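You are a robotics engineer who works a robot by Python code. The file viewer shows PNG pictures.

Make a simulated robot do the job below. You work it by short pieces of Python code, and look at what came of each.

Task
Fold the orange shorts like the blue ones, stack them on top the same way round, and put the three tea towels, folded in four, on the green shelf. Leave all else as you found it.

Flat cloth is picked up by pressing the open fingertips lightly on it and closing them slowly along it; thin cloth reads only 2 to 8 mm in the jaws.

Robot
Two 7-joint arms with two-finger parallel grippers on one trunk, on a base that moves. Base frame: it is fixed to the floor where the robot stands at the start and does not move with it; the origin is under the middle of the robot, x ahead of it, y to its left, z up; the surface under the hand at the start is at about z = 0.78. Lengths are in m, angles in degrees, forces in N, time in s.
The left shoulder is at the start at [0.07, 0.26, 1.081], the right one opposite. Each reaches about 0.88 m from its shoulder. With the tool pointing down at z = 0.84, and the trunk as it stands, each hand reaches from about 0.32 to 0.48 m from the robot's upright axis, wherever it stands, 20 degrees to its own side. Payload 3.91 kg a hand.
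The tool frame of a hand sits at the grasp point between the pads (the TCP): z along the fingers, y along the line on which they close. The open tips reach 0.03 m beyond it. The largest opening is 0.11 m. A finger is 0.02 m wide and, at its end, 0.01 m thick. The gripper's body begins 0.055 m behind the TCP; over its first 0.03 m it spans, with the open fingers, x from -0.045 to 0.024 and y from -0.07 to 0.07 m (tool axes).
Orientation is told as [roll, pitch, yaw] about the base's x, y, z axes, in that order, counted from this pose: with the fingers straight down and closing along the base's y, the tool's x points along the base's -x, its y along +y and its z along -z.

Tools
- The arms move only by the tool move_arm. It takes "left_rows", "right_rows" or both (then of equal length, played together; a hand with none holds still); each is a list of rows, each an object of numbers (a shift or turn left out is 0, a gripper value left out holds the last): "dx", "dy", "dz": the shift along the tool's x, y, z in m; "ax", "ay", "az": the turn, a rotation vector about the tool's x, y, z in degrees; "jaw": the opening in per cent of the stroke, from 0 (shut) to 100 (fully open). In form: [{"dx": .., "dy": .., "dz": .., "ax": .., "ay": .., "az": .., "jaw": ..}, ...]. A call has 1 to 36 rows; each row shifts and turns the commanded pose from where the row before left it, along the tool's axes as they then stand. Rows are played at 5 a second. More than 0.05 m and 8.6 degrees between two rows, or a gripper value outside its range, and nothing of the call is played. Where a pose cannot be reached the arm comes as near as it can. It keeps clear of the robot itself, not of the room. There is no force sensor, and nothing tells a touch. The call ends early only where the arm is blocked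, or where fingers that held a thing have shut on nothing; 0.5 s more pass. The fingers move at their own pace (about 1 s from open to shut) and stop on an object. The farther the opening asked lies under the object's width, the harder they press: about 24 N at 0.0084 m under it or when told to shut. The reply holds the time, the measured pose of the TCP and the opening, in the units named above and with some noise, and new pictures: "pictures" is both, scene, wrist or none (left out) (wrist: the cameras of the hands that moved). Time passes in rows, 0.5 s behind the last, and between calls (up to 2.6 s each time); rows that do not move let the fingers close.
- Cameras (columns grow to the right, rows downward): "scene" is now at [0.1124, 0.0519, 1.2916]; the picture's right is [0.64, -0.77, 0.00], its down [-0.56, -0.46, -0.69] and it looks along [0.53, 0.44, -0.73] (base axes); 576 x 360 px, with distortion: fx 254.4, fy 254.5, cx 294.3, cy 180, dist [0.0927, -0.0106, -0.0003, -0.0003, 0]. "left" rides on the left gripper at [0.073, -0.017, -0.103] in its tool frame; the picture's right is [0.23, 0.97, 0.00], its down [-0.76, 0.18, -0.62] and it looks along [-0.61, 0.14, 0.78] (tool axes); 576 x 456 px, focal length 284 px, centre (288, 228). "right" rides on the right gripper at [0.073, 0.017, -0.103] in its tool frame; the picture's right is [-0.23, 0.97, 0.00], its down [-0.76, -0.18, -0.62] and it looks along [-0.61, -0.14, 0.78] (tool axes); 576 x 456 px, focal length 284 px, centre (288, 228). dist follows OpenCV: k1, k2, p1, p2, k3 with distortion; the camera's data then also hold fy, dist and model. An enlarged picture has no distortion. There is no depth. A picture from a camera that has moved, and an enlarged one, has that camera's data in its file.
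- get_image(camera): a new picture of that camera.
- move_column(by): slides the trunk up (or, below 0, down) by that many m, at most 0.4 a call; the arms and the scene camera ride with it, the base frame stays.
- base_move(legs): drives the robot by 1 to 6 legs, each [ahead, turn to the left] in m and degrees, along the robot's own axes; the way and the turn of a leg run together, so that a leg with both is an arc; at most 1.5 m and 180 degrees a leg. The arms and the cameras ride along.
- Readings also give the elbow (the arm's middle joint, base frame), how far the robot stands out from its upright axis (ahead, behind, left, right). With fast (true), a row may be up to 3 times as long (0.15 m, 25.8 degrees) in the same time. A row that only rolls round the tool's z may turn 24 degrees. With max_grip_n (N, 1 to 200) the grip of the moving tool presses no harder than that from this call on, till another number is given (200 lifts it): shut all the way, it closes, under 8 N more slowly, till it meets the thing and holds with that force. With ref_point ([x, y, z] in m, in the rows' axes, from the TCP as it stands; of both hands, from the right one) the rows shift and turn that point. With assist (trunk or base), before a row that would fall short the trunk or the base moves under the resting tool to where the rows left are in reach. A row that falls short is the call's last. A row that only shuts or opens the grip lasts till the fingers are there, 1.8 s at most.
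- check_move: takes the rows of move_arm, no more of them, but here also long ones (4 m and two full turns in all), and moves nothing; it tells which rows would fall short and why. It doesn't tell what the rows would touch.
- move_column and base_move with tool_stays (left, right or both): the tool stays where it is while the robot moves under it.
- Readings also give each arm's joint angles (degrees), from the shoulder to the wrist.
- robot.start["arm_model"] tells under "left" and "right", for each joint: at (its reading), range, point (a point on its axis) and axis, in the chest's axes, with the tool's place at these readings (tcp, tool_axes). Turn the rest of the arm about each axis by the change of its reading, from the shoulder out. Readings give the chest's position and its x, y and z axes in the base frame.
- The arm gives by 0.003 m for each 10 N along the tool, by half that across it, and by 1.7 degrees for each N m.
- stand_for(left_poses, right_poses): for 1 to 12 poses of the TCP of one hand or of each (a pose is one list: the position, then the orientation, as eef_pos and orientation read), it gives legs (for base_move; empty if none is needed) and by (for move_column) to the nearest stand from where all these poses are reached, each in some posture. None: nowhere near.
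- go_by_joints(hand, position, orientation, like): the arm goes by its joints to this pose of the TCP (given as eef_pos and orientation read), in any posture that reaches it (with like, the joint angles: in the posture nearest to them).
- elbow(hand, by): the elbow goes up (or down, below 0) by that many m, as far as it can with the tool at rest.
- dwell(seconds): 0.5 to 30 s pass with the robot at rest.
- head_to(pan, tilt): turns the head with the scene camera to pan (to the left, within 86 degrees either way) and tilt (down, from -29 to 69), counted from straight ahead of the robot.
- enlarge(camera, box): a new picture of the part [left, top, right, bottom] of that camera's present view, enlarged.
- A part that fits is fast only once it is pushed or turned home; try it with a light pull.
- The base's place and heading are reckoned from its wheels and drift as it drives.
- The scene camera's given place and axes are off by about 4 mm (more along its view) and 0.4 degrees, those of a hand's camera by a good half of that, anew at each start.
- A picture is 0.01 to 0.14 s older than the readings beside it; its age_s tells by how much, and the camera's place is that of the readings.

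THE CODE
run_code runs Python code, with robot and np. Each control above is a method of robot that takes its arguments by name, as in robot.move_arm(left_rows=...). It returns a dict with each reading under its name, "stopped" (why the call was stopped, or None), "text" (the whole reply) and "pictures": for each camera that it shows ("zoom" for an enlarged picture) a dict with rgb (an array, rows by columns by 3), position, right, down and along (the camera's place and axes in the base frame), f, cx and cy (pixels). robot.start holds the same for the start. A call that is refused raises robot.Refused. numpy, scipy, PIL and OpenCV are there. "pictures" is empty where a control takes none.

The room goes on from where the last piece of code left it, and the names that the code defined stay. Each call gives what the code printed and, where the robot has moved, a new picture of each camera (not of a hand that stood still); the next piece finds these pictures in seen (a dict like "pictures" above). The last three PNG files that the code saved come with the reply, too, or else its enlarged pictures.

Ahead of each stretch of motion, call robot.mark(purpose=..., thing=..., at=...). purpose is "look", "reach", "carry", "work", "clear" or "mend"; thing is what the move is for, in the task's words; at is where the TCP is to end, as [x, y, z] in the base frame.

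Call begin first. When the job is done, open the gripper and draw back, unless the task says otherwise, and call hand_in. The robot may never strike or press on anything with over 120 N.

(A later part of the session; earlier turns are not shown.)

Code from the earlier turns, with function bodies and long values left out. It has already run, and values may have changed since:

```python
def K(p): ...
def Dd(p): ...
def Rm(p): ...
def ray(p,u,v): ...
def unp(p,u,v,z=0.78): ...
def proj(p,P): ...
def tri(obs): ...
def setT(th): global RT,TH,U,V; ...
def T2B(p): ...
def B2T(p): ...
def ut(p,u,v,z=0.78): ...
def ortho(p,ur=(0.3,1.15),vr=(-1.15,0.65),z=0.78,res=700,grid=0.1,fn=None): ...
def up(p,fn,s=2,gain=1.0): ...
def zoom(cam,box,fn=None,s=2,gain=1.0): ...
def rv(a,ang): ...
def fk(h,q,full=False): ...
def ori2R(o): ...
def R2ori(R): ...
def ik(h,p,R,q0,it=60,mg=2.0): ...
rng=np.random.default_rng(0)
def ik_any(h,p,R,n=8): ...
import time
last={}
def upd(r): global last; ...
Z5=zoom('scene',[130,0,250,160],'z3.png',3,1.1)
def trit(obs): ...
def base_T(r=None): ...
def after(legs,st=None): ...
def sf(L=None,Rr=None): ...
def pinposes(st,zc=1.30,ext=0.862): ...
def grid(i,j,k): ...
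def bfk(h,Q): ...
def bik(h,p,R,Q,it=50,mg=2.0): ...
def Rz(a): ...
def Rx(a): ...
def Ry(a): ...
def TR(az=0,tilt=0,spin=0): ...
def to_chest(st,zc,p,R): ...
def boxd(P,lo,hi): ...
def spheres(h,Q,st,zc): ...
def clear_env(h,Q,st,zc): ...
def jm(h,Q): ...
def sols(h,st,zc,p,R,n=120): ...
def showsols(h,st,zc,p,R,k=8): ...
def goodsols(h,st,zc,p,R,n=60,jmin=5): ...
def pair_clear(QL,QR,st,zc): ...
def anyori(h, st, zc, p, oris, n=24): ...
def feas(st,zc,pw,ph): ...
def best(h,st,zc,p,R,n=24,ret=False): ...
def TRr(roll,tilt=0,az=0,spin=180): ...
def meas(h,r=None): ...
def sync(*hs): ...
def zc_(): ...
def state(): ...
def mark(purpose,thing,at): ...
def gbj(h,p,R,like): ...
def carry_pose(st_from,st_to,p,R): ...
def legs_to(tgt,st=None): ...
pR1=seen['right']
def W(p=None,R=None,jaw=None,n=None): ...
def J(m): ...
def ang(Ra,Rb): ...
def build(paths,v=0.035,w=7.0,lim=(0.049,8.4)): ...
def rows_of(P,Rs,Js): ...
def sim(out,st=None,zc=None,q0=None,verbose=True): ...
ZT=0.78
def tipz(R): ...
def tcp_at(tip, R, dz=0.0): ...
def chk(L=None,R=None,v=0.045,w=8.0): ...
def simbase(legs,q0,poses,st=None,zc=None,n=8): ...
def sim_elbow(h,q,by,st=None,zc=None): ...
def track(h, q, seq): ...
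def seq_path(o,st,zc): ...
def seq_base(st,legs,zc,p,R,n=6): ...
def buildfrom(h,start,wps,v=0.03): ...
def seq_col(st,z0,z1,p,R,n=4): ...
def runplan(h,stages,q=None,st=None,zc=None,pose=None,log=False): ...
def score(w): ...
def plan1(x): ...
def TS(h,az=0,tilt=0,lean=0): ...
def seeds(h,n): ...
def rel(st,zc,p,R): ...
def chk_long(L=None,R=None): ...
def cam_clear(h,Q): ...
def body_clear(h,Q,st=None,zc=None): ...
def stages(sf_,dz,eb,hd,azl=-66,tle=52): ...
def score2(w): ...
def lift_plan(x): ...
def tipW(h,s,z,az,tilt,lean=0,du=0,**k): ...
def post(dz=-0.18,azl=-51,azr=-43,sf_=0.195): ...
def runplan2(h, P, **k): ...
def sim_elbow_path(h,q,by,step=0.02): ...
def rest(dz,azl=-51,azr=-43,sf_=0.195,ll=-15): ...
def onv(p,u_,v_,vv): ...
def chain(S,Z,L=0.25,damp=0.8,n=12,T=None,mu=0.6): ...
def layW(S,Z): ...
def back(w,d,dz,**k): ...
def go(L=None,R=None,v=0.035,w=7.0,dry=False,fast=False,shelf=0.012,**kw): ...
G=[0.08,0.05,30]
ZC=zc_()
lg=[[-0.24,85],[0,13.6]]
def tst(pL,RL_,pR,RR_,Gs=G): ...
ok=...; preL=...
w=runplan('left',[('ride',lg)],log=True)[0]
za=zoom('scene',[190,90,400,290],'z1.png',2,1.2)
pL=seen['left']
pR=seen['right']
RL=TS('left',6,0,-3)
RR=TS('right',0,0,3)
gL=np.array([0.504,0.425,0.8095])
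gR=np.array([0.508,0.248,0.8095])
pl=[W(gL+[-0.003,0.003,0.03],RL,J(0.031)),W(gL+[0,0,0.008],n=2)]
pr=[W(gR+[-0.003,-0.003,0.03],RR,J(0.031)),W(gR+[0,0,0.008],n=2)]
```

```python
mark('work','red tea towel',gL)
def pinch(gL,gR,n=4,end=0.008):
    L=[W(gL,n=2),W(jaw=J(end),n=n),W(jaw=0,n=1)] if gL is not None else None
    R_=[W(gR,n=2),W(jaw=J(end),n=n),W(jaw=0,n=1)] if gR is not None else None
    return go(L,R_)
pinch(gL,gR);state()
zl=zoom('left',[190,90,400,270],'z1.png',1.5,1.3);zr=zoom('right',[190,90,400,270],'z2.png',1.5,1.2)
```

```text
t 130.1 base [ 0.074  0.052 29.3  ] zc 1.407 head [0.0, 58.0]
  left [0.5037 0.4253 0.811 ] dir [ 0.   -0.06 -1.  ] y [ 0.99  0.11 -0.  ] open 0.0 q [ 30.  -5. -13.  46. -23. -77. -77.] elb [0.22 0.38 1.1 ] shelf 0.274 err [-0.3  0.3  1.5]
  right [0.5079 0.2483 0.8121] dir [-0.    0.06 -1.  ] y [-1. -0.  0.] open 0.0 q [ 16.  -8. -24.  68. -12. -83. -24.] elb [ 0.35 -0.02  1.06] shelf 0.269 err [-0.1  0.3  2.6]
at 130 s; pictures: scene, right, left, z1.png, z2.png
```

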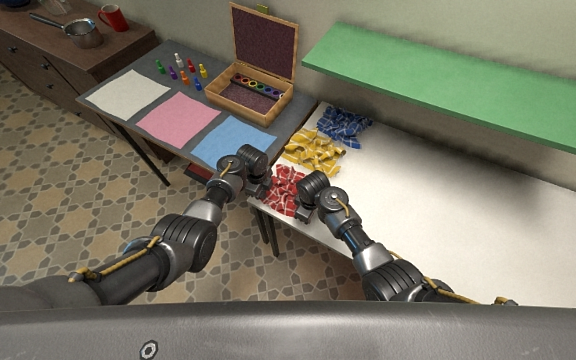

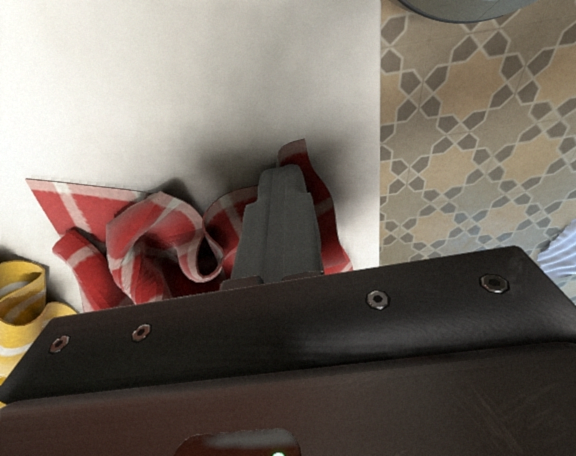

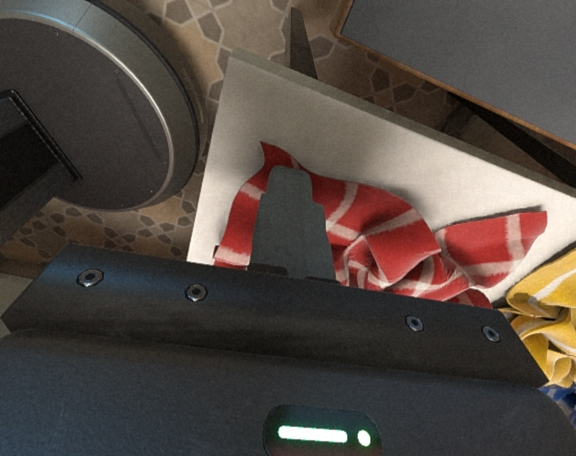

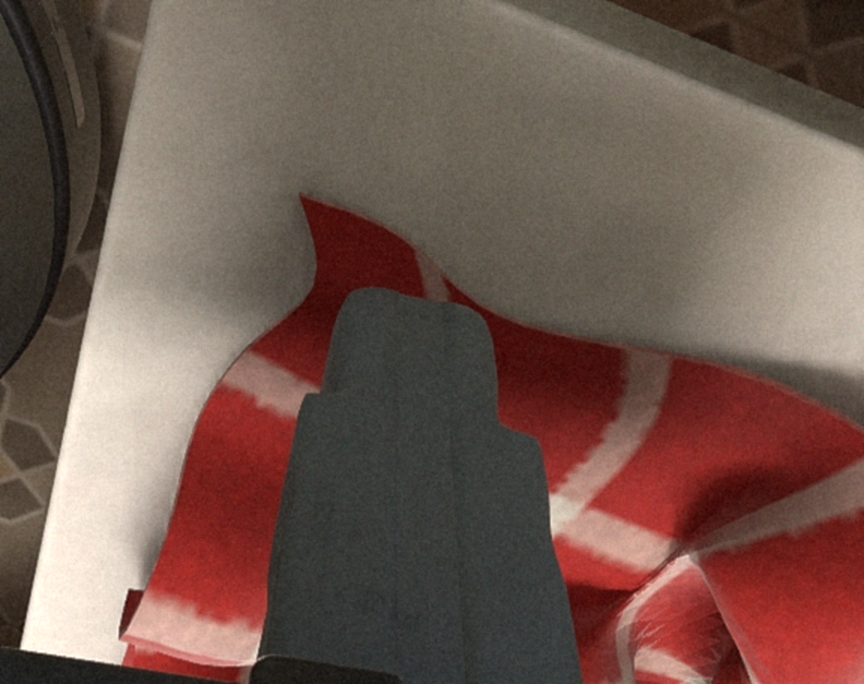

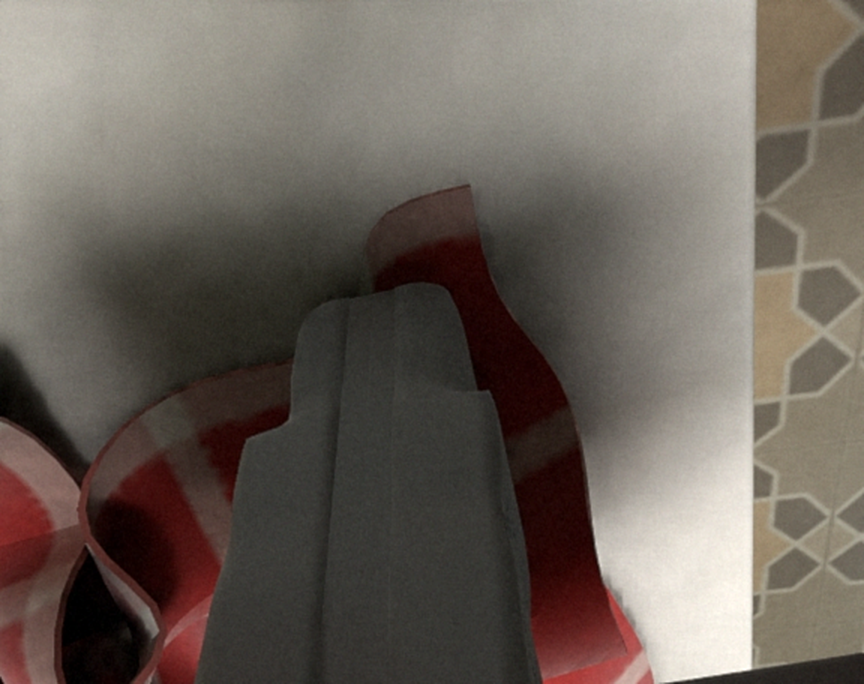

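```python
mark('carry','red tea towel',gL+[0,0,0.03])
go([W(gL+[0,0,0.03],n=3)],[W(gR+[0,0,0.03],n=3)]);state()
zl=zoom('left',[190,90,400,270],'z1.png',1.5,1.3);zr=zoom('right',[190,90,400,270],'z2.png',1.5,1.2)
```

```text
t 131.6 base [ 0.074  0.052 29.3  ] zc 1.408 head [-0.1, 58.0]
  left [0.5037 0.4254 0.8395] dir [ 0.   -0.06 -1.  ] y [ 0.99  0.11 -0.  ] open 0.0 q [ 29.  -6. -10.  55. -26. -84. -76.] elb [0.21 0.38 1.09] shelf 0.267 err [-0.3  0.4  0. ]
  right [0.5086 0.2476 0.8398] dir [-0.    0.06 -1.  ] y [-1. -0.  0.] open 0.0 q [ 16.  -8. -22.  73. -19. -88. -19.] elb [ 0.34 -0.02  1.06] shelf 0.262 err [ 0.6 -0.4  0.3]
at 132 s; pictures: scene, right, left, z1.png, z2.png
```

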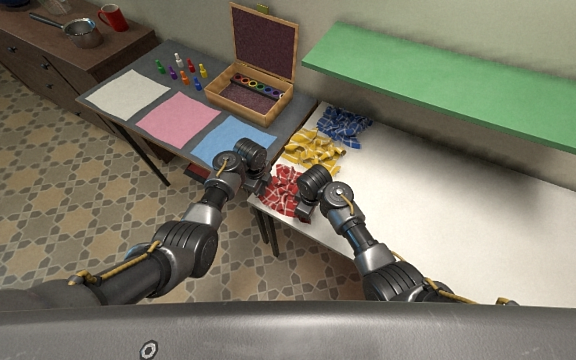

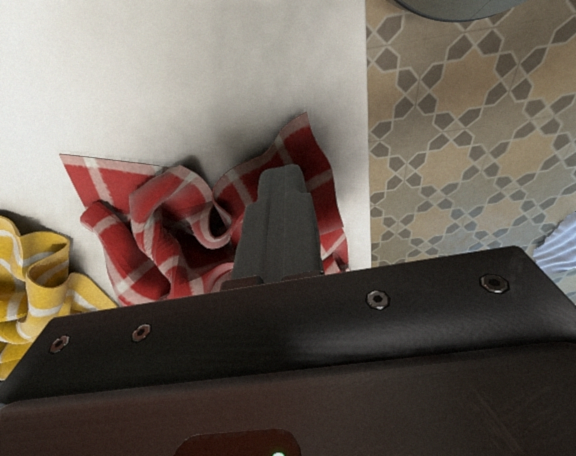

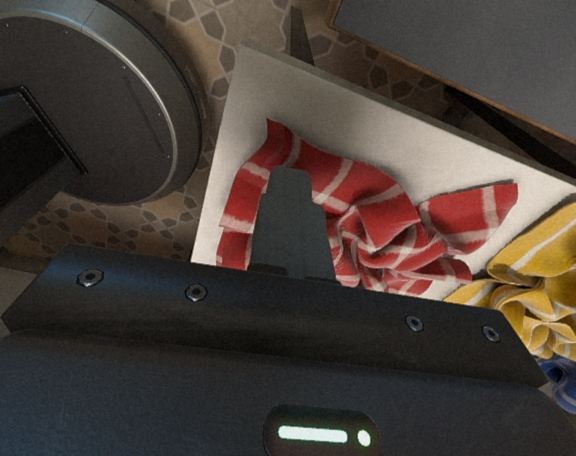

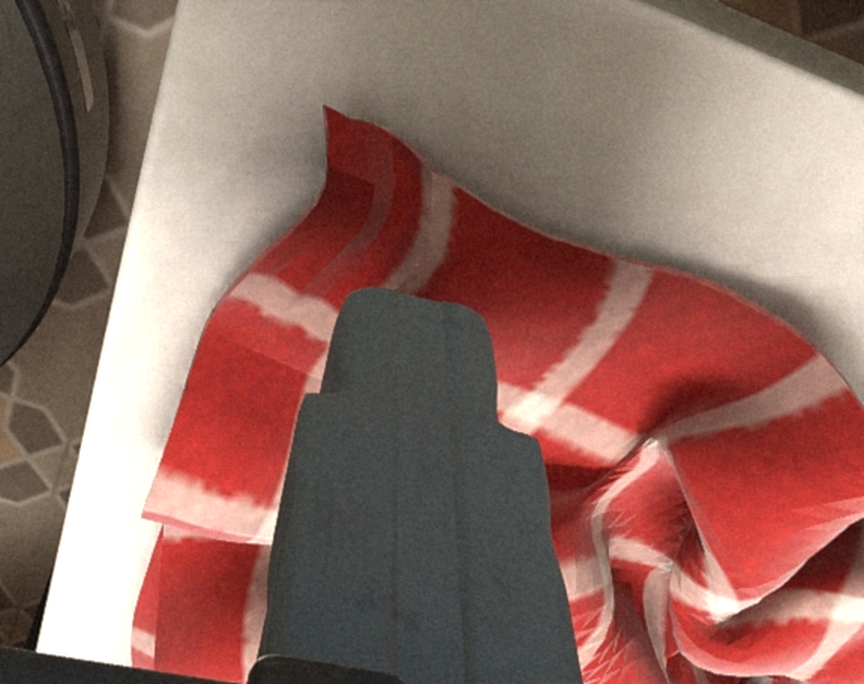

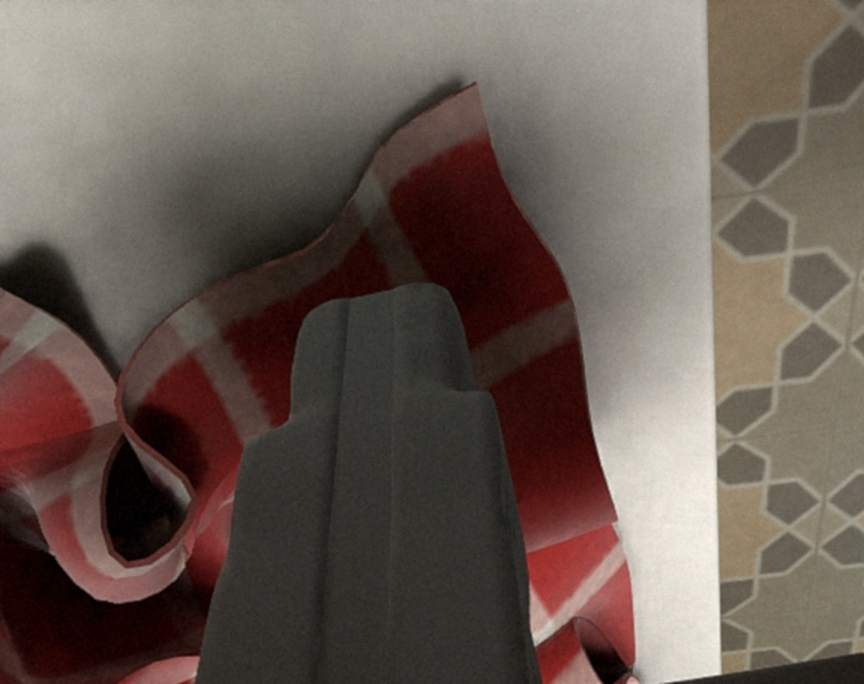

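```python
pL=robot.get_image(camera='left')['pictures']['left'];pR=robot.get_image(camera='right')['pictures']['right']
zl=zoom('left',[215,100,375,230],'z1.png',2,1.6);zr=zoom('right',[190,90,370,240],'z2.png',2,1.8)
zs=zoom('scene',[240,160,336,225],'z3.png',2,1.2)
```

```text
at 132 s; pictures: z1.png, z2.png, z3.png
```

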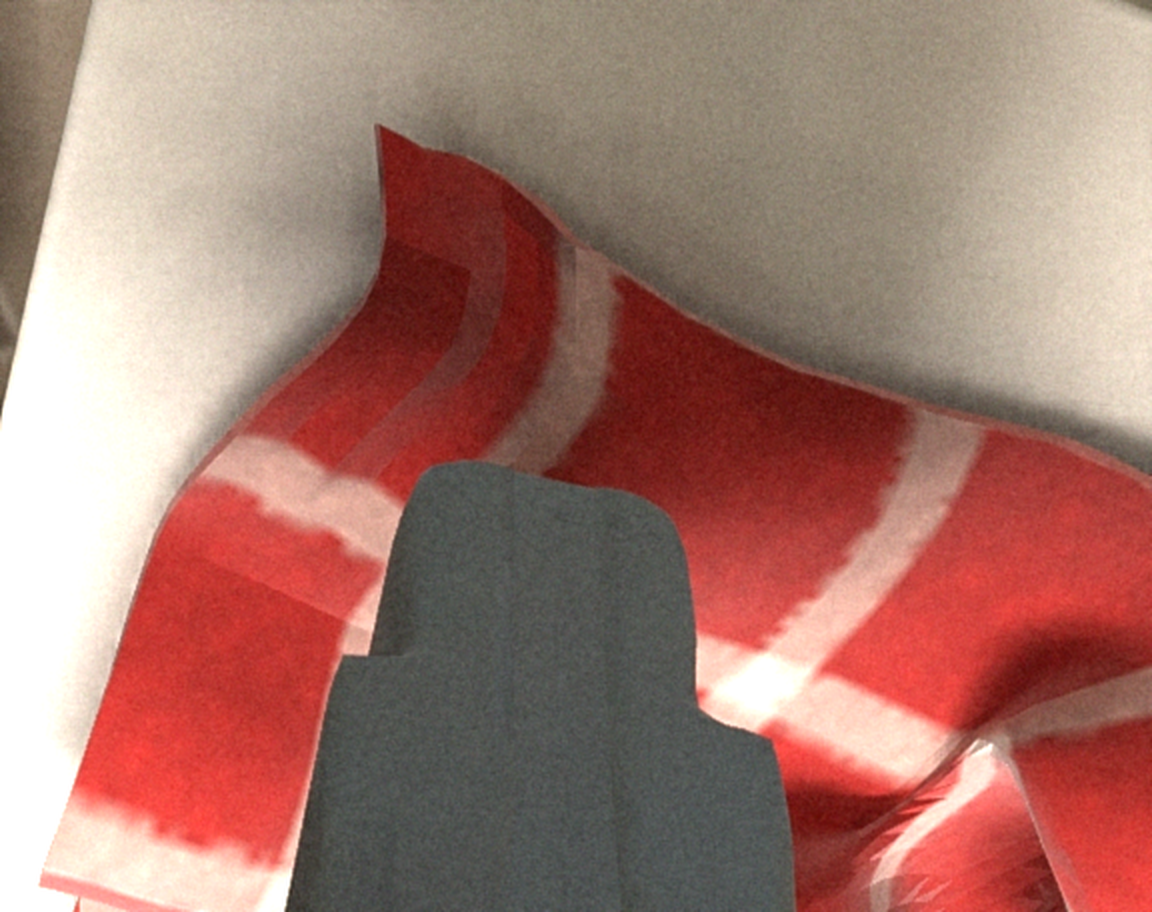

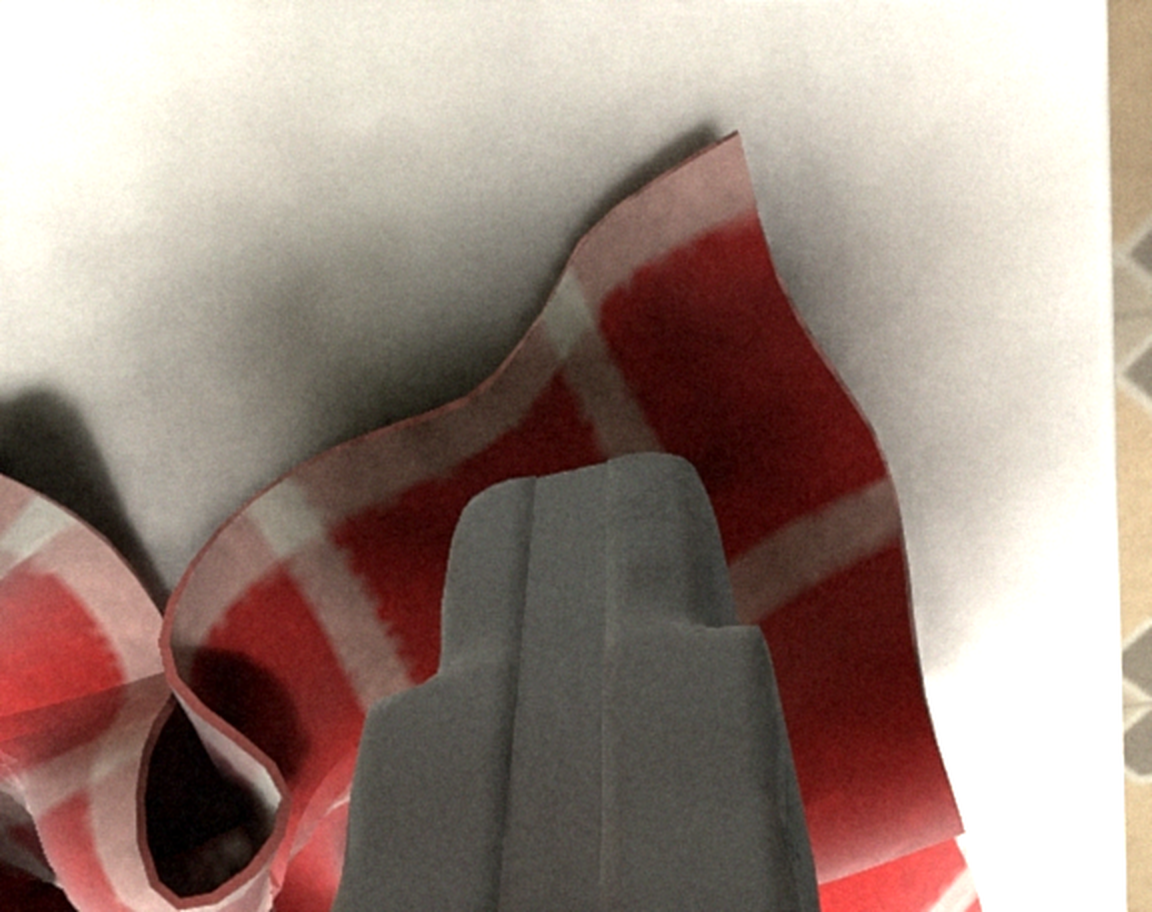

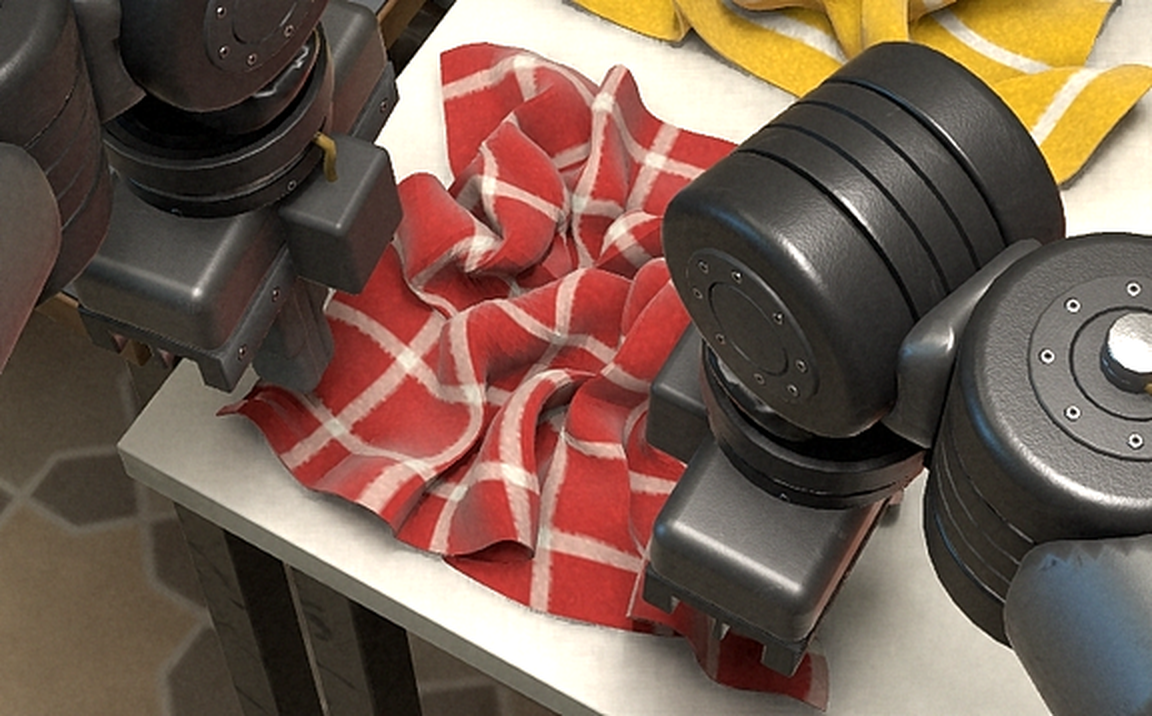

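```python
print(trit([(zl,378/2,124/2),(zs,218/2,413/2)]),trit([(zr,738/2,132/2),(zs,826/2,710/2)]))
gL=np.array([0.502,0.424,0.8098]);gR=np.array([0.504,0.251,0.8103])
mark('mend','red tea towel',gL)
go([W(gL+[0,0,0.022],jaw=J(0.056),n=2),W(gL,n=3)],[W(gR+[0,0,0.022],jaw=J(0.054),n=2),W(gR,n=3)]);state()
go([W(gL+[0.012,0,0],jaw=J(0.014),n=8),W(jaw=0,n=1)],[W(gR+[0.012,0,0],jaw=J(0.014),n=8),W(jaw=0,n=1)]);state()
zl=zoom('left',[190,90,400,270],'z1.png',1.5,1.3);zr=zoom('right',[190,90,400,270],'z2.png',1.5,1.2)
```

```text
(array([0.4872, 0.445 , 0.7922]), [[np.float64(11.1), np.float64(11.0)], [np.float64(-2.7), np.float64(2.0)]]) (array([0.4921, 0.2219, 0.7957]), [[np.float64(-3.3), np.float64(12.3)], [np.float64(1.6), np.float64(2.8)]])
t 133.1 base [ 0.074  0.052 29.3  ] zc 1.408 head [-0.1, 58.0]
  left [0.502  0.4246 0.8106] dir [ 0.01 -0.05 -1.  ] y [0.99 0.11 0.01] open 0.056 q [ 30.  -5. -13.  48. -24. -77. -76.] elb [0.21 0.38 1.1 ] shelf 0.278 err [-0.   0.6  0.8]
  right [0.5038 0.2508 0.8118] dir [ 0.    0.06 -1.  ] y [-1.    0.01  0.  ] open 0.0541 q [ 17.  -7. -25.  67. -17. -82. -17.] elb [ 0.35 -0.02  1.06] shelf 0.273 err [-0.2 -0.2  1.5]
t 140.8 base [ 0.074  0.052 29.3  ] zc 1.408 head [0.0, 58.0]
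  left [0.5146 0.4238 0.8108] dir [ 0.01 -0.05 -1.  ] y [0.99 0.11 0.01] open 0.0038 q [ 33.  -6. -14.  43. -22. -75. -77.] elb [0.23 0.39 1.11] shelf 0.265 err [ 0.6 -0.2  1. ]
  right [0.5156 0.2512 0.8118] dir [ 0.    0.05 -1.  ] y [-1.  0. -0.] open 0.003 q [ 18.  -7. -24.  65. -18. -82. -18.] elb [ 0.36 -0.02  1.06] shelf 0.263 err [-0.4  0.2  1.5]
at 141 s; pictures: scene, right, left, z1.png, z2.png
```

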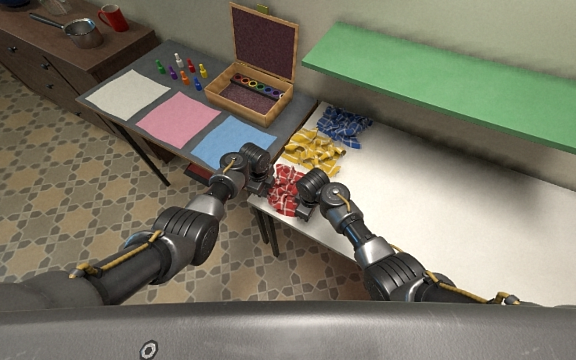

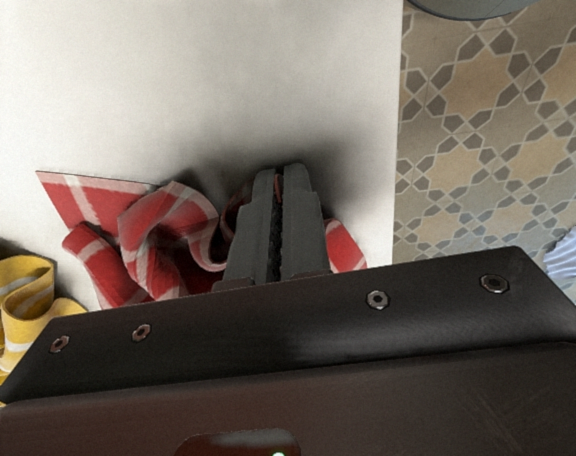

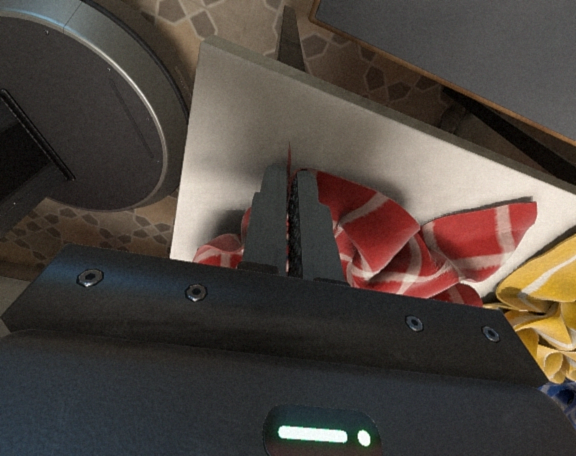

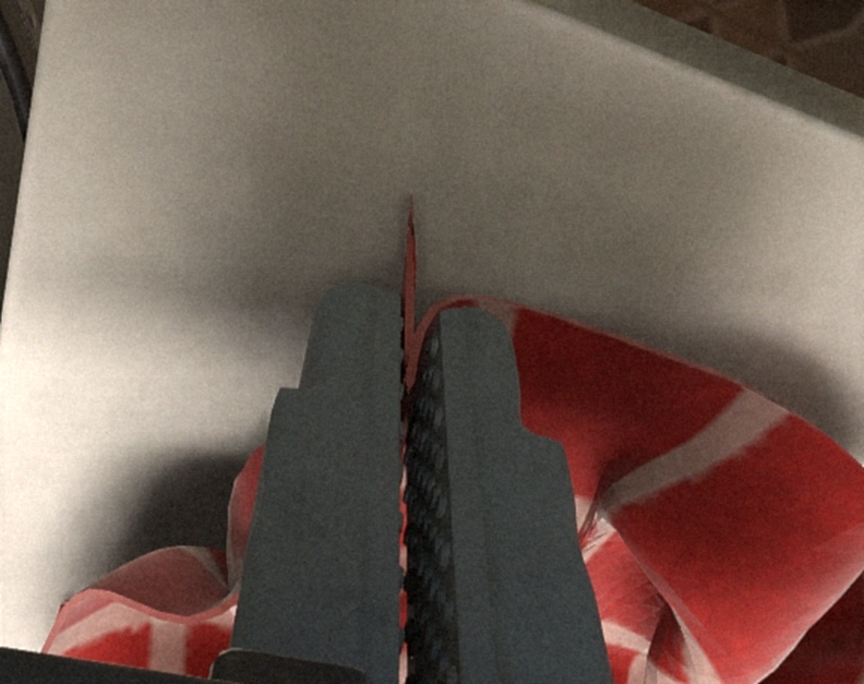

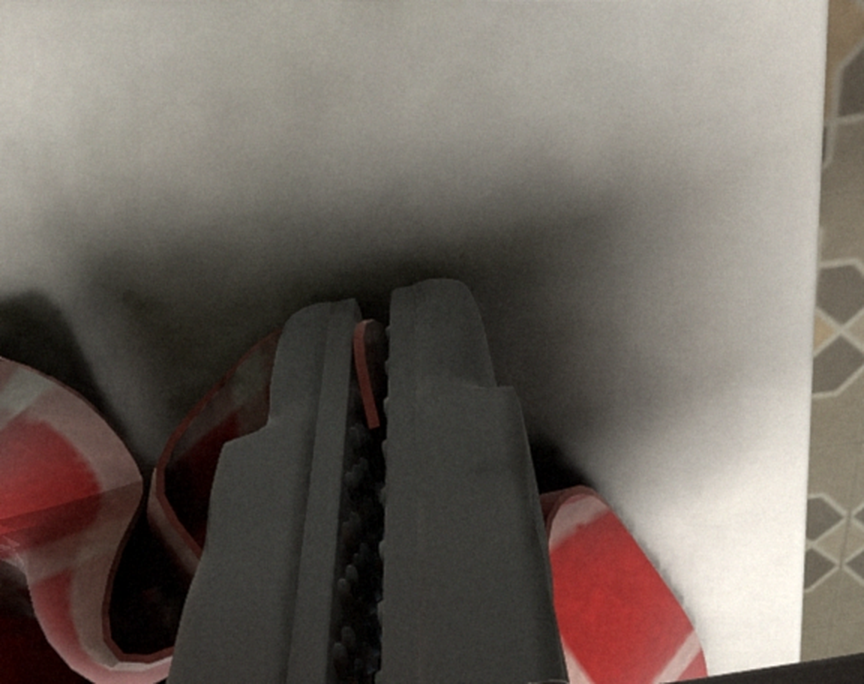

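```python
def pair(c,az,sp,z,tilt,lean=0,daz=0,n=None,jaw=None,tl=None):
    e=np.array([-np.sin(np.radians(az)),np.cos(np.radians(az)),0]);c=np.array([c[0],c[1],z]);out=[]
    for h,sg in(('left',1),('right',-1)):
        R=TS(h,az+sg*daz,tilt if (tl is None or h=='right') else tl,-sg*lean);out.append(W(c+sg*e*sp/2-R[:,2]*0.03,R,jaw,n))
    return out
def both(ps): return [p[0] for p in ps],[p[1] for p in ps]
ps=[pair((0.525,0.33),5,0.19,0.86,8,3),pair((0.55,0.305),15,0.24,0.98,30,3),pair((0.585,0.28),24,0.28,1.10,52,3)]
o=go(*both(ps),v=0.03,dry=True)
mark('work','red tea towel',ps[-1][0]['p'])
go(*both(ps),v=0.03);state()
zs=zoom('scene',[200,70,440,260],'z3.png',2,1.2)
```

```text
rows 13
 sim left ikerr 0.0003 shelf 0.262 tab 0.075 body 0.035 jm 14 qend [ 30.  19. -46. 120. -19. -88. -22.]
 sim right ikerr 0.0001 shelf 0.209 tab 0.076 body 0.023 jm 15 qend [ 19.  22. -29. 129. -31. -92. -18.]
 sim pair min 0.089 at 0/14, after start 0.109
check: every row is in reach
t 144.1 base [ 0.074  0.052 29.3  ] zc 1.408 head [-0.1, 58.0]
  left [0.5059 0.399  1.1188] dir [ 0.73  0.3  -0.61] y [0.54 0.29 0.79] open 0.0036 q [ 32.  20. -49. 121. -17. -88. -22.] elb [0.14 0.51 1.11] shelf 0.315 err [-0.1 -0.1  0.4]
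  right [0.6205 0.1411 1.1184] dir [ 0.71  0.35 -0.62] y [-0.58 -0.21 -0.79] open 0.003 q [ 19.  22. -28. 130. -32. -92. -18.] elb [ 0.45 -0.18  1.08] shelf 0.209 err [-0.3 -0.5 -0. ]
at 144 s; pictures: scene, right, left, z3.png
```

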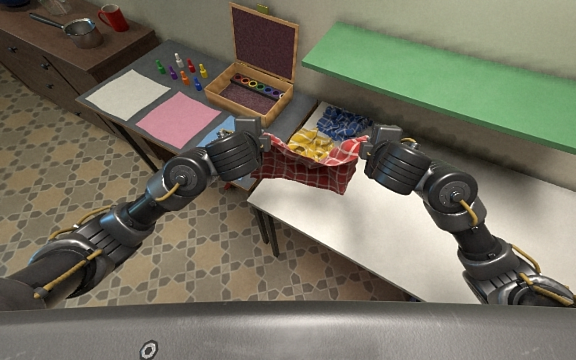

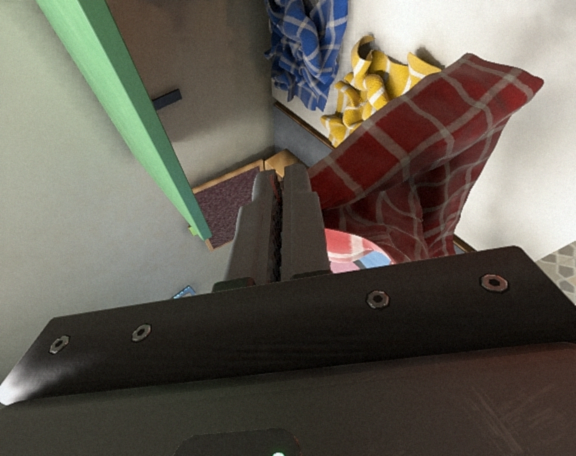

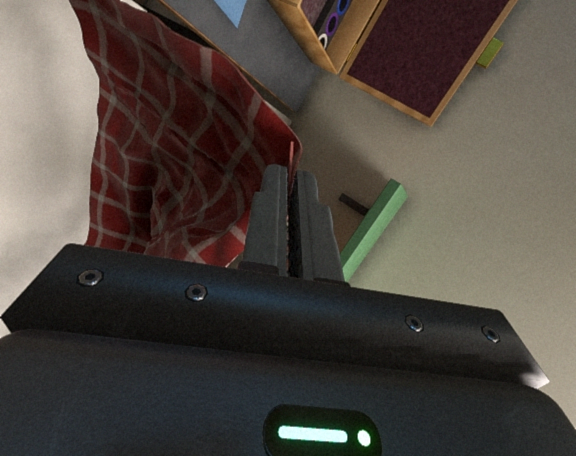

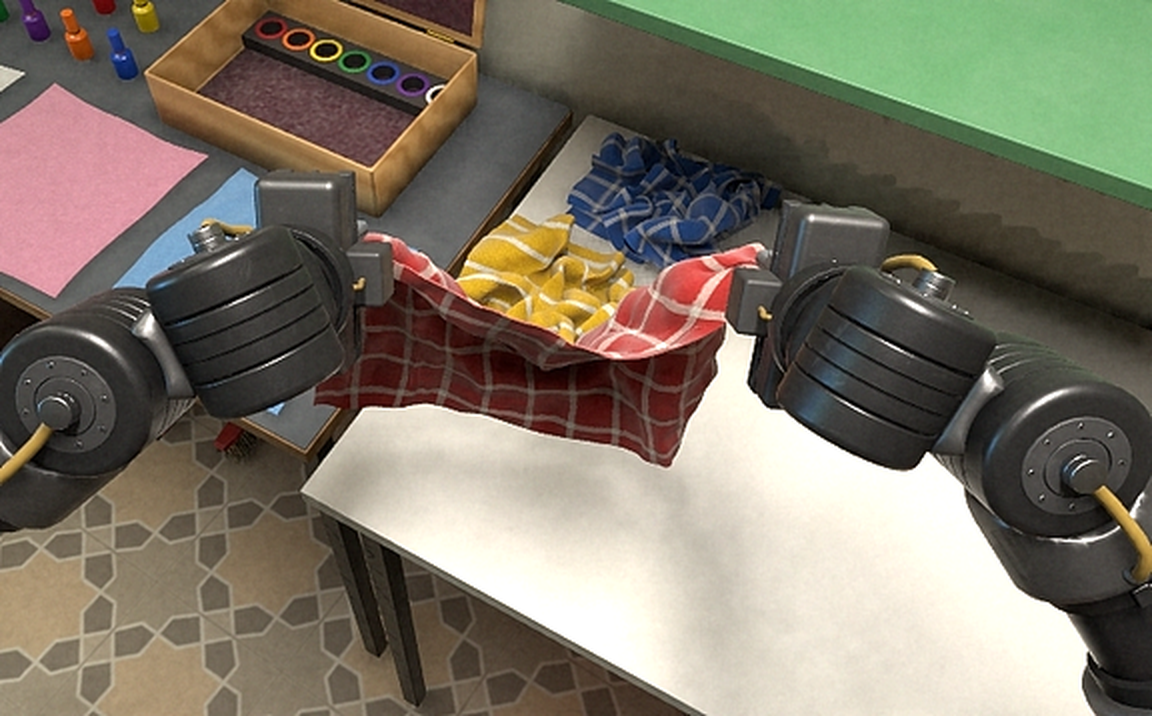

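```python
def slay(N,az,sp,Hh=0.24,half=0.137,daz=0):
    f=np.array([np.cos(np.radians(az)),np.sin(np.radians(az))]);N=np.array(N);P=lambda s,z,t,**k:pair(N+f*s,az,sp,ZT+z,t,2,daz,**k)
    start=P(-0.035,Hh+0.05,50)
    down=[P(0.02,Hh-0.015,48),P(0.10,Hh-0.085,46),P(half+0.04,Hh-half-0.015,42)]
    back=[P(half-0.03,0.085,30),P(0.045,0.04,14)]
    return start,down,back,P(0.035,0.008,8)
def arm(ps): a,b=both(ps);return ('arm',dict(left=a,right=b))
for hd,N,az in((10,(0.59,-0.005),30),(14,(0.60,0.02),32),(18,(0.60,0.08),35),(8,(0.61,0.0),25)):
    s0,dn,bk,fin=slay(N,az,0.345)
    P=[('ride',[[0,hd-base_T()[2]]]),arm([s0]),arm(dn+bk+[fin])];print(hd,N,az)
    for h in('left','right'):
        w=runplan(h,P);print('   ',h,w[0].round(3),w[1].round())
    f=np.array([np.cos(np.radians(az)),np.sin(np.radians(az))]);T=np.array(N)+f*0.068
    for lg_ in([[0.14,-22]],[[0.14,-30]],[[0.10,-25]]):
        st=after(lg_,[0.074,0.052,hd]);pp=pair(T,az-90,0.10,ZT+0.003,0,22)
        a,qa=best('left',st,zc_(),pp[0]['p'],pp[0]['R'],40,True);b,qb=best('right',st,zc_(),pp[1]['p'],pp[1]['R'],40,True)
        print('      pinch',st,round(a),round(b),None if qa is None or qb is None else (qa.round(),qb.round(),pair_clear(qa,qb,st,1.4).round(3)))
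```

```text
10 (0.59, -0.005) 30
    left [0.069 0.191 0.001 3.    0.076] [ 19.  -2. -38.  70. -24. -80.  -8.]
    right [0.044 0.055 0.019 3.    0.076] [  33.   -8.   24.   50.   37.  -69. -163.]
      pinch [  0.213   0.05  -12.   ] 18 30 (array([ 31.,  -4.,   4.,  39., -66., -81., -74.]), array([ 15.,   7., -60.,  84., -21., -63.,  41.]), array([[0.1]]))
      pinch [  0.212   0.04  -20.   ] 15 25 (array([ 23.,  -7.,  29.,  55., -69., -96., -82.]), array([ 28.,   2., -77.,  75., -31., -56.,  59.]), array([[0.1]]))
      pinch [  0.173   0.048 -15.   ] 18 25 (array([ 30.,  -5.,  14.,  42., -44., -88., -99.]), array([ 24.,   2., -63.,  73., -28., -57.,  47.]), array([[0.1]]))
14 (0.6, 0.02) 32
    left [ 0.059  0.189 -0.     3.     0.076] [ 22.  -4. -39.  66. -26. -78.  -7.]
    right [0.041 0.048 0.019 3.    0.076] [  34.   -7.   26.   49.   38.  -68. -164.]
      pinch [ 0.213  0.059 -8.   ] 17 29 (array([ 33.,  -6.,   4.,  36., -58., -81., -83.]), array([ 12.,   6., -54.,  84., -17., -64.,  32.]), array([[0.1]]))
      pinch [  0.212   0.05  -16.   ] 17 26 (array([ 25.,  -5.,  22.,  49., -67., -92., -81.]), array([ 30.,   3., -78.,  75., -32., -55.,  64.]), array([[0.1]]))
      pinch [  0.173   0.055 -11.   ] 17 26 (array([  33.,   -6.,   11.,   37.,  -37.,  -86., -105.]), array([ 25.,   3., -64.,  73., -29., -57.,  50.]), array([[0.1]]))
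18 (0.6, 0.08) 35
    left [ 0.051  0.199 -0.003  3.     0.076] [ 22.  -2. -37.  67. -30. -77.  -8.]
    right [0.046 0.036 0.018 3.    0.076] [  34.   -9.   24.   49.   38.  -67. -161.]
      pinch [ 0.212  0.069 -4.   ] 17 24 (array([ 30.,  -6.,   9.,  40., -55., -86., -90.]), array([  9.,   1., -52.,  82.,  -5., -65.,  19.]), array([[0.1]]))
      pinch [  0.212   0.059 -12.   ] 18 22 (array([ 24.,  -5.,  27.,  53., -63., -96., -90.]), array([ 31.,  -1., -81.,  72., -31., -55.,  67.]), array([[0.1]]))
      pinch [ 0.173  0.062 -7.   ] 18 23 (array([  33.,   -5.,   13.,   38.,  -38.,  -87., -107.]), array([ 24.,   0., -64.,  71., -25., -58.,  49.]), array([[0.1]]))
8 (0.61, 0.0) 25
    left [0.043 0.16  0.002 3.    0.076] [ 24.  -1. -36.  64. -32. -76.  -7.]
    right [0.047 0.047 0.018 3.    0.076] [  38.   -9.   28.   42.   40.  -62. -164.]
      pinch [  0.213   0.045 -14.   ] 18 21 (array([ 32.,  -4.,   9.,  37., -54., -85., -91.]), array([  9.,  -2., -51.,  79.,  -3., -65.,  16.]), array([[0.1]]))
      pinch [  0.211   0.035 -22.   ] 19 19 (array([ 25.,  -4.,  27.,  51., -61., -96., -92.]), array([ 22.,  -4., -68.,  69., -21., -59.,  44.]), array([[0.1]]))
      pinch [  0.173   0.044 -17.   ] 18 22 (array([  33.,   -5.,   14.,   39.,  -26.,  -89., -119.]), array([ 38.,  -1., -84.,  65., -34., -48.,  75.]), array([[0.1]]))
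at 144 s; pictures: none, as the robot has not moved
```

```python
def slay(N,az,sp,Hh=0.24,half=0.137,t0=60,t1=45,lean=2,daz=0,taz=0):
    f=np.array([np.cos(np.radians(az)),np.sin(np.radians(az))]);N=np.array(N)
    def P(s,z,t,k=1.0):
        e=np.array([-f[1],f[0],0]);c=np.r_[N+f*s,ZT+z];out=[]
        for h,sg in(('left',1),('right',-1)):
            R=TS(h,az+k*(taz+sg*daz),t,-sg*lean);out.append(W(c+sg*e*sp/2-R[:,2]*0.03,R))
        return out
    start=P(-0.035,Hh+0.05,t0)
    down=[P(0.02,Hh-0.015,t0-3),P(0.10,Hh-0.085,(t0+t1)/2),P(half+0.04,Hh-half-0.015,t1)]
    back=[P(half-0.03,0.085,t1*0.7,0.8),P(0.045,0.04,16,0.5)]
    return start,down,back,P(0.035,0.008,10,0.4)
st=base_T();t0_=time.time();res=[]
while time.time()-t0_<60:
    hd=rng.uniform(5,25);dist=rng.uniform(0.52,0.62);off=rng.uniform(-14,2);az=rng.uniform(20,32)
    x=dict(t0=rng.uniform(45,75),t1=rng.uniform(35,55),lean=rng.uniform(-5,15),daz=rng.uniform(-15,15),taz=-(az-hd)*rng.uniform(0,1))
    N=st[:2]+dist*np.array([np.cos(np.radians(hd+off)),np.sin(np.radians(hd+off))])
    s0,dn,bk,fin=slay(N,az,0.345,**x);P=[('ride',[[0,hd-st[2]]]),arm([s0]),arm(dn+bk+[fin])]
    a=score2(runplan('right',P)[0])
    if a<7: continue
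    res.append((round(min(a,score2(runplan('left',P)[0])),1),round(hd),N.round(3),round(az),{k:round(v_) for k,v_ in x.items()}))
res.sort(key=lambda r:-r[0]);print(len(res))
for r_ in res[:10]:print(r_)
```

```text
418
(np.float64(20.7), 20, array([0.618, 0.271]), 21, {'t0': 55, 't1': 40, 'lean': 4, 'daz': 2, 'taz': 0})
(np.float64(20.7), 23, array([0.631, 0.28 ]), 26, {'t0': 52, 't1': 48, 'lean': 9, 'daz': -2, 'taz': 0})
(np.float64(20.6), 17, array([0.645, 0.223]), 20, {'t0': 57, 't1': 48, 'lean': 6, 'daz': -13, 'taz': -1})
(np.float64(20.2), 23, array([0.623, 0.224]), 24, {'t0': 60, 't1': 49, 'lean': 11, 'daz': -11, 'taz': 0})
(np.float64(20.0), 21, array([0.604, 0.262]), 23, {'t0': 54, 't1': 42, 'lean': 11, 'daz': 4, 'taz': 0})
(np.float64(19.5), 23, array([0.652, 0.212]), 27, {'t0': 56, 't1': 52, 'lean': 3, 'daz': -6, 'taz': -3})
(np.float64(19.1), 23, array([0.589, 0.255]), 24, {'t0': 46, 't1': 43, 'lean': 10, 'daz': 6, 'taz': 0})
(np.float64(18.1), 18, array([0.611, 0.191]), 22, {'t0': 52, 't1': 41, 'lean': 15, 'daz': 8, 'taz': -3})
(np.float64(17.8), 17, array([0.635, 0.21 ]), 22, {'t0': 53, 't1': 41, 'lean': -1, 'daz': -13, 'taz': -4})
(np.float64(17.3), 13, array([0.647, 0.177]), 20, {'t0': 58, 't1': 54, 'lean': 2, 'daz': 1, 'taz': -5})
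at 144 s; pictures: none, as the robot has not moved
```

```python
for hd,N,az in((10,(0.595,0.07),15),(8,(0.60,0.05),14),(12,(0.59,0.085),18)):
    s0,dn,bk,fin=slay(N,az,0.345,t0=54,t1=44,lean=6,daz=0,taz=-(az-hd)/2)
    P=[('ride',[[0,hd-base_T()[2]]]),arm([s0]),arm(dn+bk+[fin])];print(hd,N,az)
    for h in('left','right'):
        w=runplan(h,P);print('   ',h,w[0].round(3),w[1].round())
    f=np.array([np.cos(np.radians(az)),np.sin(np.radians(az))]);T=np.array(N)+f*0.068
    for lg_ in([[0.14,-22]],[[0.14,-30]],[[0,15],[0.15,-45]]):
        st=after(lg_,[0.074,0.052,hd]);pp=pair(T,az-90,0.10,ZT+0.003,0,20)
        a,qa=best('left',st,zc_(),pp[0]['p'],pp[0]['R'],60,True);b,qb=best('right',st,zc_(),pp[1]['p'],pp[1]['R'],60,True)
        print('      pinch',st,round(a),round(b),None if qa is None or qb is None else (qa.round(),qb.round(),pair_clear(qa,qb,st,1.4).round(3)))
```

```text
10 (0.595, 0.07) 15
    left [ 0.     0.149  0.012 10.99   0.074] [  61.   10. -110.   63.  -44.  -20.   55.]
    right [0.001 0.094 0.033 8.701 0.074] [ 27.  13. -15.  57. -52. -60. -34.]
      pinch [  0.213   0.05  -12.   ] 20 20 (array([ 30.,  -3.,   9.,  42., -59., -90., -99.]), array([ 28.,  -3., -79.,  72., -27., -65.,  79.]), array([[0.087]]))
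      pinch [  0.212   0.04  -20.   ] 15 12 (array([  23.,   -4.,   28.,   55.,  -65., -100., -101.]), array([ 23., -11., -76.,  64., -14., -64.,  57.]), array([[0.048]]))
      pinch [  0.22    0.058 -20.   ] 15 15 (array([ 24.,  -4.,  26.,  53., -69., -99., -95.]), array([ 22.,  -8., -75.,  69., -14., -66.,  55.]), array([[0.059]]))
8 (0.6, 0.05) 14
    left [ 0.     0.143  0.011 10.426  0.074] [  60.   10. -107.   63.  -45.  -21.   54.]
    right [0.002 0.093 0.033 9.876 0.074] [ 30.  15. -20.  54. -53. -56. -31.]
      pinch [  0.213   0.045 -14.   ] 19 20 (array([ 31.,  -3.,   7.,  40., -59., -88., -97.]), array([ 32.,  -3., -83.,  70., -32., -62.,  88.]), array([[0.093]]))
      pinch [  0.211   0.035 -22.   ] 16 12 (array([  24.,   -3.,   27.,   54.,  -64.,  -99., -101.]), array([ 27., -11., -80.,  62., -23., -62.,  68.]), array([[0.052]]))
      pinch [  0.22    0.053 -22.   ] 17 15 (array([ 24.,  -4.,  25.,  53., -67., -98., -96.]), array([ 23.,  -8., -75.,  68., -17., -65.,  58.]), array([[0.063]]))
12 (0.59, 0.085) 18
    left [0.    0.162 0.009 8.928 0.074] [  61.   11. -111.   65.  -44.  -21.   57.]
    right [0.002 0.093 0.033 8.53  0.074] [ 28.  15. -20.  57. -54. -56. -29.]
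      pinch [  0.213   0.054 -10.   ] 20 21 (array([ 30.,  -3.,   8.,  41., -64., -88., -93.]), array([ 29.,  -2., -81.,  73., -29., -64.,  83.]), array([[0.093]]))
      pinch [  0.212   0.045 -18.   ] 14 13 (array([  24.,   -4.,   29.,   54.,  -70., -100.,  -96.]), array([ 25., -10., -79.,  65., -20., -63.,  64.]), array([[0.052]]))
      pinch [  0.22    0.063 -18.   ] 15 16 (array([  22.,   -6.,   27.,   57.,  -65., -100.,  -98.]), array([ 19.,  -7., -73.,  70.,  -9., -67.,  47.]), array([[0.055]]))
at 144 s; pictures: none, as the robot has not moved
```

```python
N=np.array([0.595,0.07]);AZ1=15
s0,dn,bk,fin=slay(N,AZ1,0.335,t0=56,t1=44,lean=6,daz=0,taz=-2)
mark('carry','red tea towel',s0[0]['p'])
upd(robot.base_move(legs=[[0,float(10-base_T()[2])]]));sync()
go([s0[0]],[s0[1]],v=0.02);state()
zs=zoom('scene',[190,90,430,280],'z3.png',2,1.2)
```

```text
t 149.5 base [ 0.077  0.052 10.5  ] zc 1.407 head [0.0, 58.0]
  left [0.493  0.2181 1.0871] dir [ 0.82  0.13 -0.56] y [0.53 0.21 0.82] open 0.0036 q [  44.   24.  -81.  131.  -31. -106.   28.] elb [0.32 0.49 1.15] shelf 0.328 err [-0.2 -0.8  0.4]
  right [ 0.581  -0.1088  1.0868] dir [ 0.8   0.24 -0.55] y [-0.56 -0.04 -0.83] open 0.003 q [  1.  -2.  22. 136. -76. -67. -26.] elb [ 0.22 -0.18  1.03] shelf 0.243 err [ 0.3 -0.6  0.1]
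at 150 s; pictures: scene, right, left, z3.png
```

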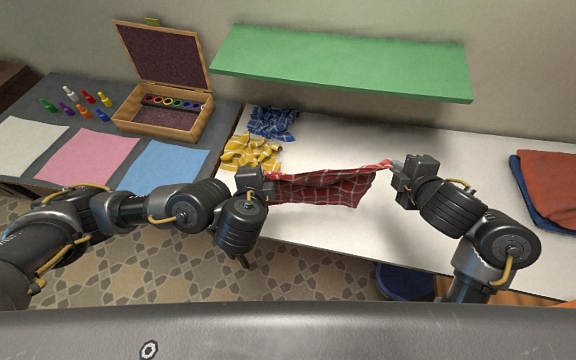

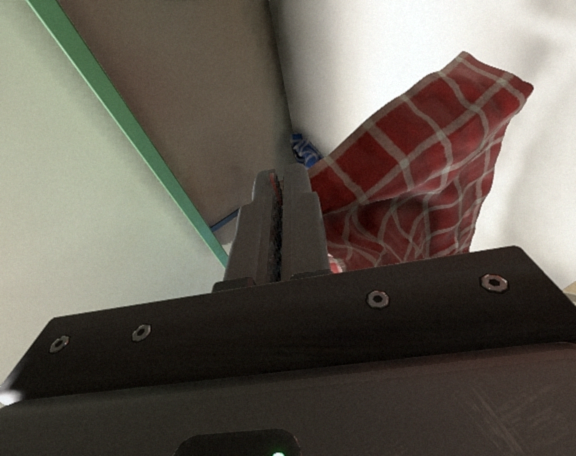

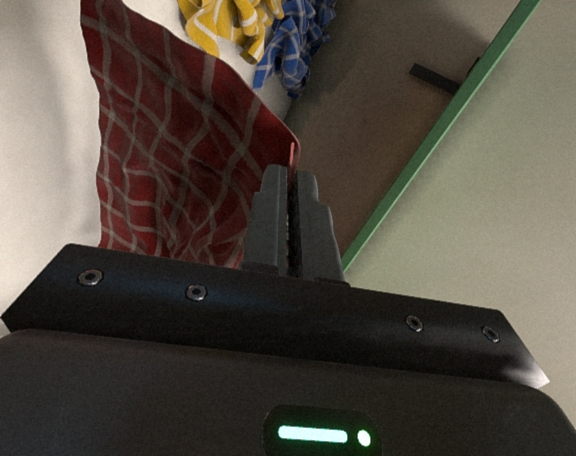

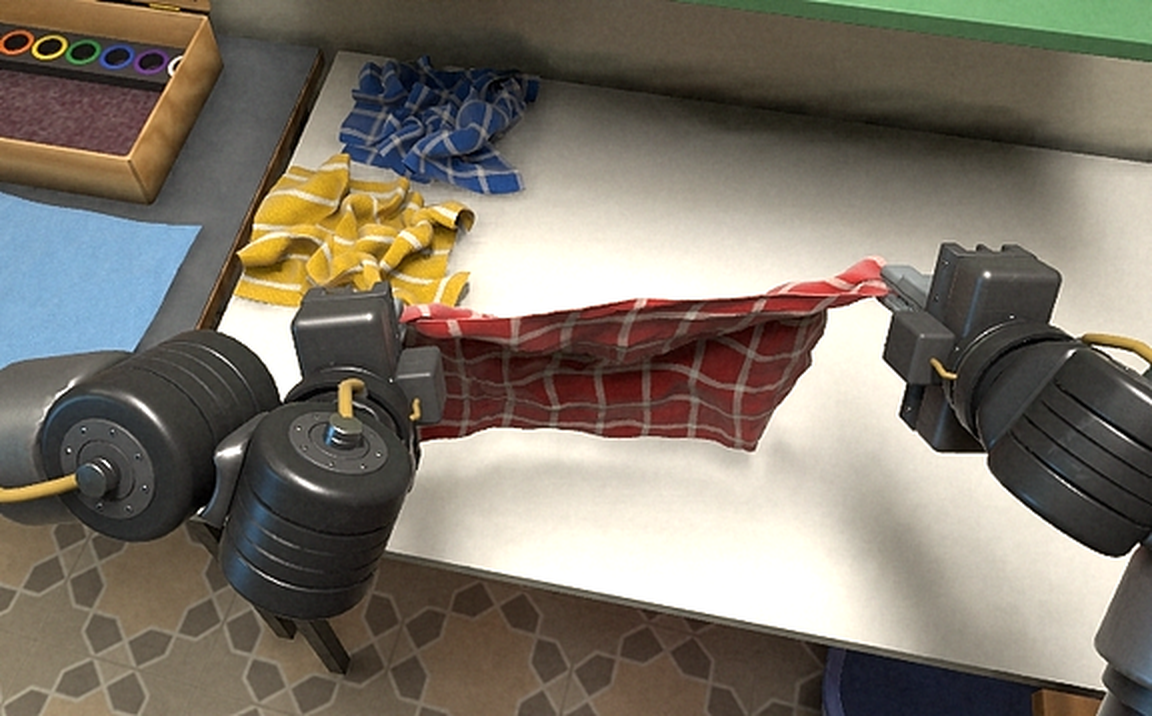

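```python
pL=seen['left'];pR=seen['right']
print('bottom right',trit([(zs,755/2,450/2),(pR,533,88)]))
zl=zoom('left',[60,0,340,270],'z1.png',2,1.8);zr=zoom('right',[290,30,576,280],'z2.png',2,1.5)
e=np.array([-np.sin(np.radians(15)),np.cos(np.radians(15)),0]);f=np.array([np.cos(np.radians(15)),np.sin(np.radians(15)),0])
def onplane(p,u_,v_,P0,nrm):
    o=B2T(p['position']);d=B2T(ray(p,u_,v_));return o+d*((P0-o)@nrm)/(d@nrm)
P0=np.r_[N-0.035*f[:2],1.0]
for uv in((410,312),(460,320),(520,318),(640,298),(720,297),(770,295),(885,285),(755,450),(610,437),(510,428),(425,440)):
    x=onplane(zs,uv[0]/2,uv[1]/2,P0,f);print(uv,round((x-P0)@e,3),x[2].round(3))
```

```text
bottom right (array([ 0.5813, -0.0591,  0.8487]), [[np.float64(0.2), np.float64(1.3)], [np.float64(-3.6), np.float64(0.6)]])
(410, 312) 0.151 1.08
(460, 320) 0.119 1.067
(520, 318) 0.079 1.064
(640, 298) 0.001 1.079
(720, 297) -0.053 1.074
(770, 295) -0.087 1.072
(885, 285) -0.164 1.075
(755, 450) -0.127 0.829
(610, 437) 0.004 0.875
(510, 428) 0.087 0.905
(425, 440) 0.156 0.894
at 153 s; pictures: z1.png, z2.png
```

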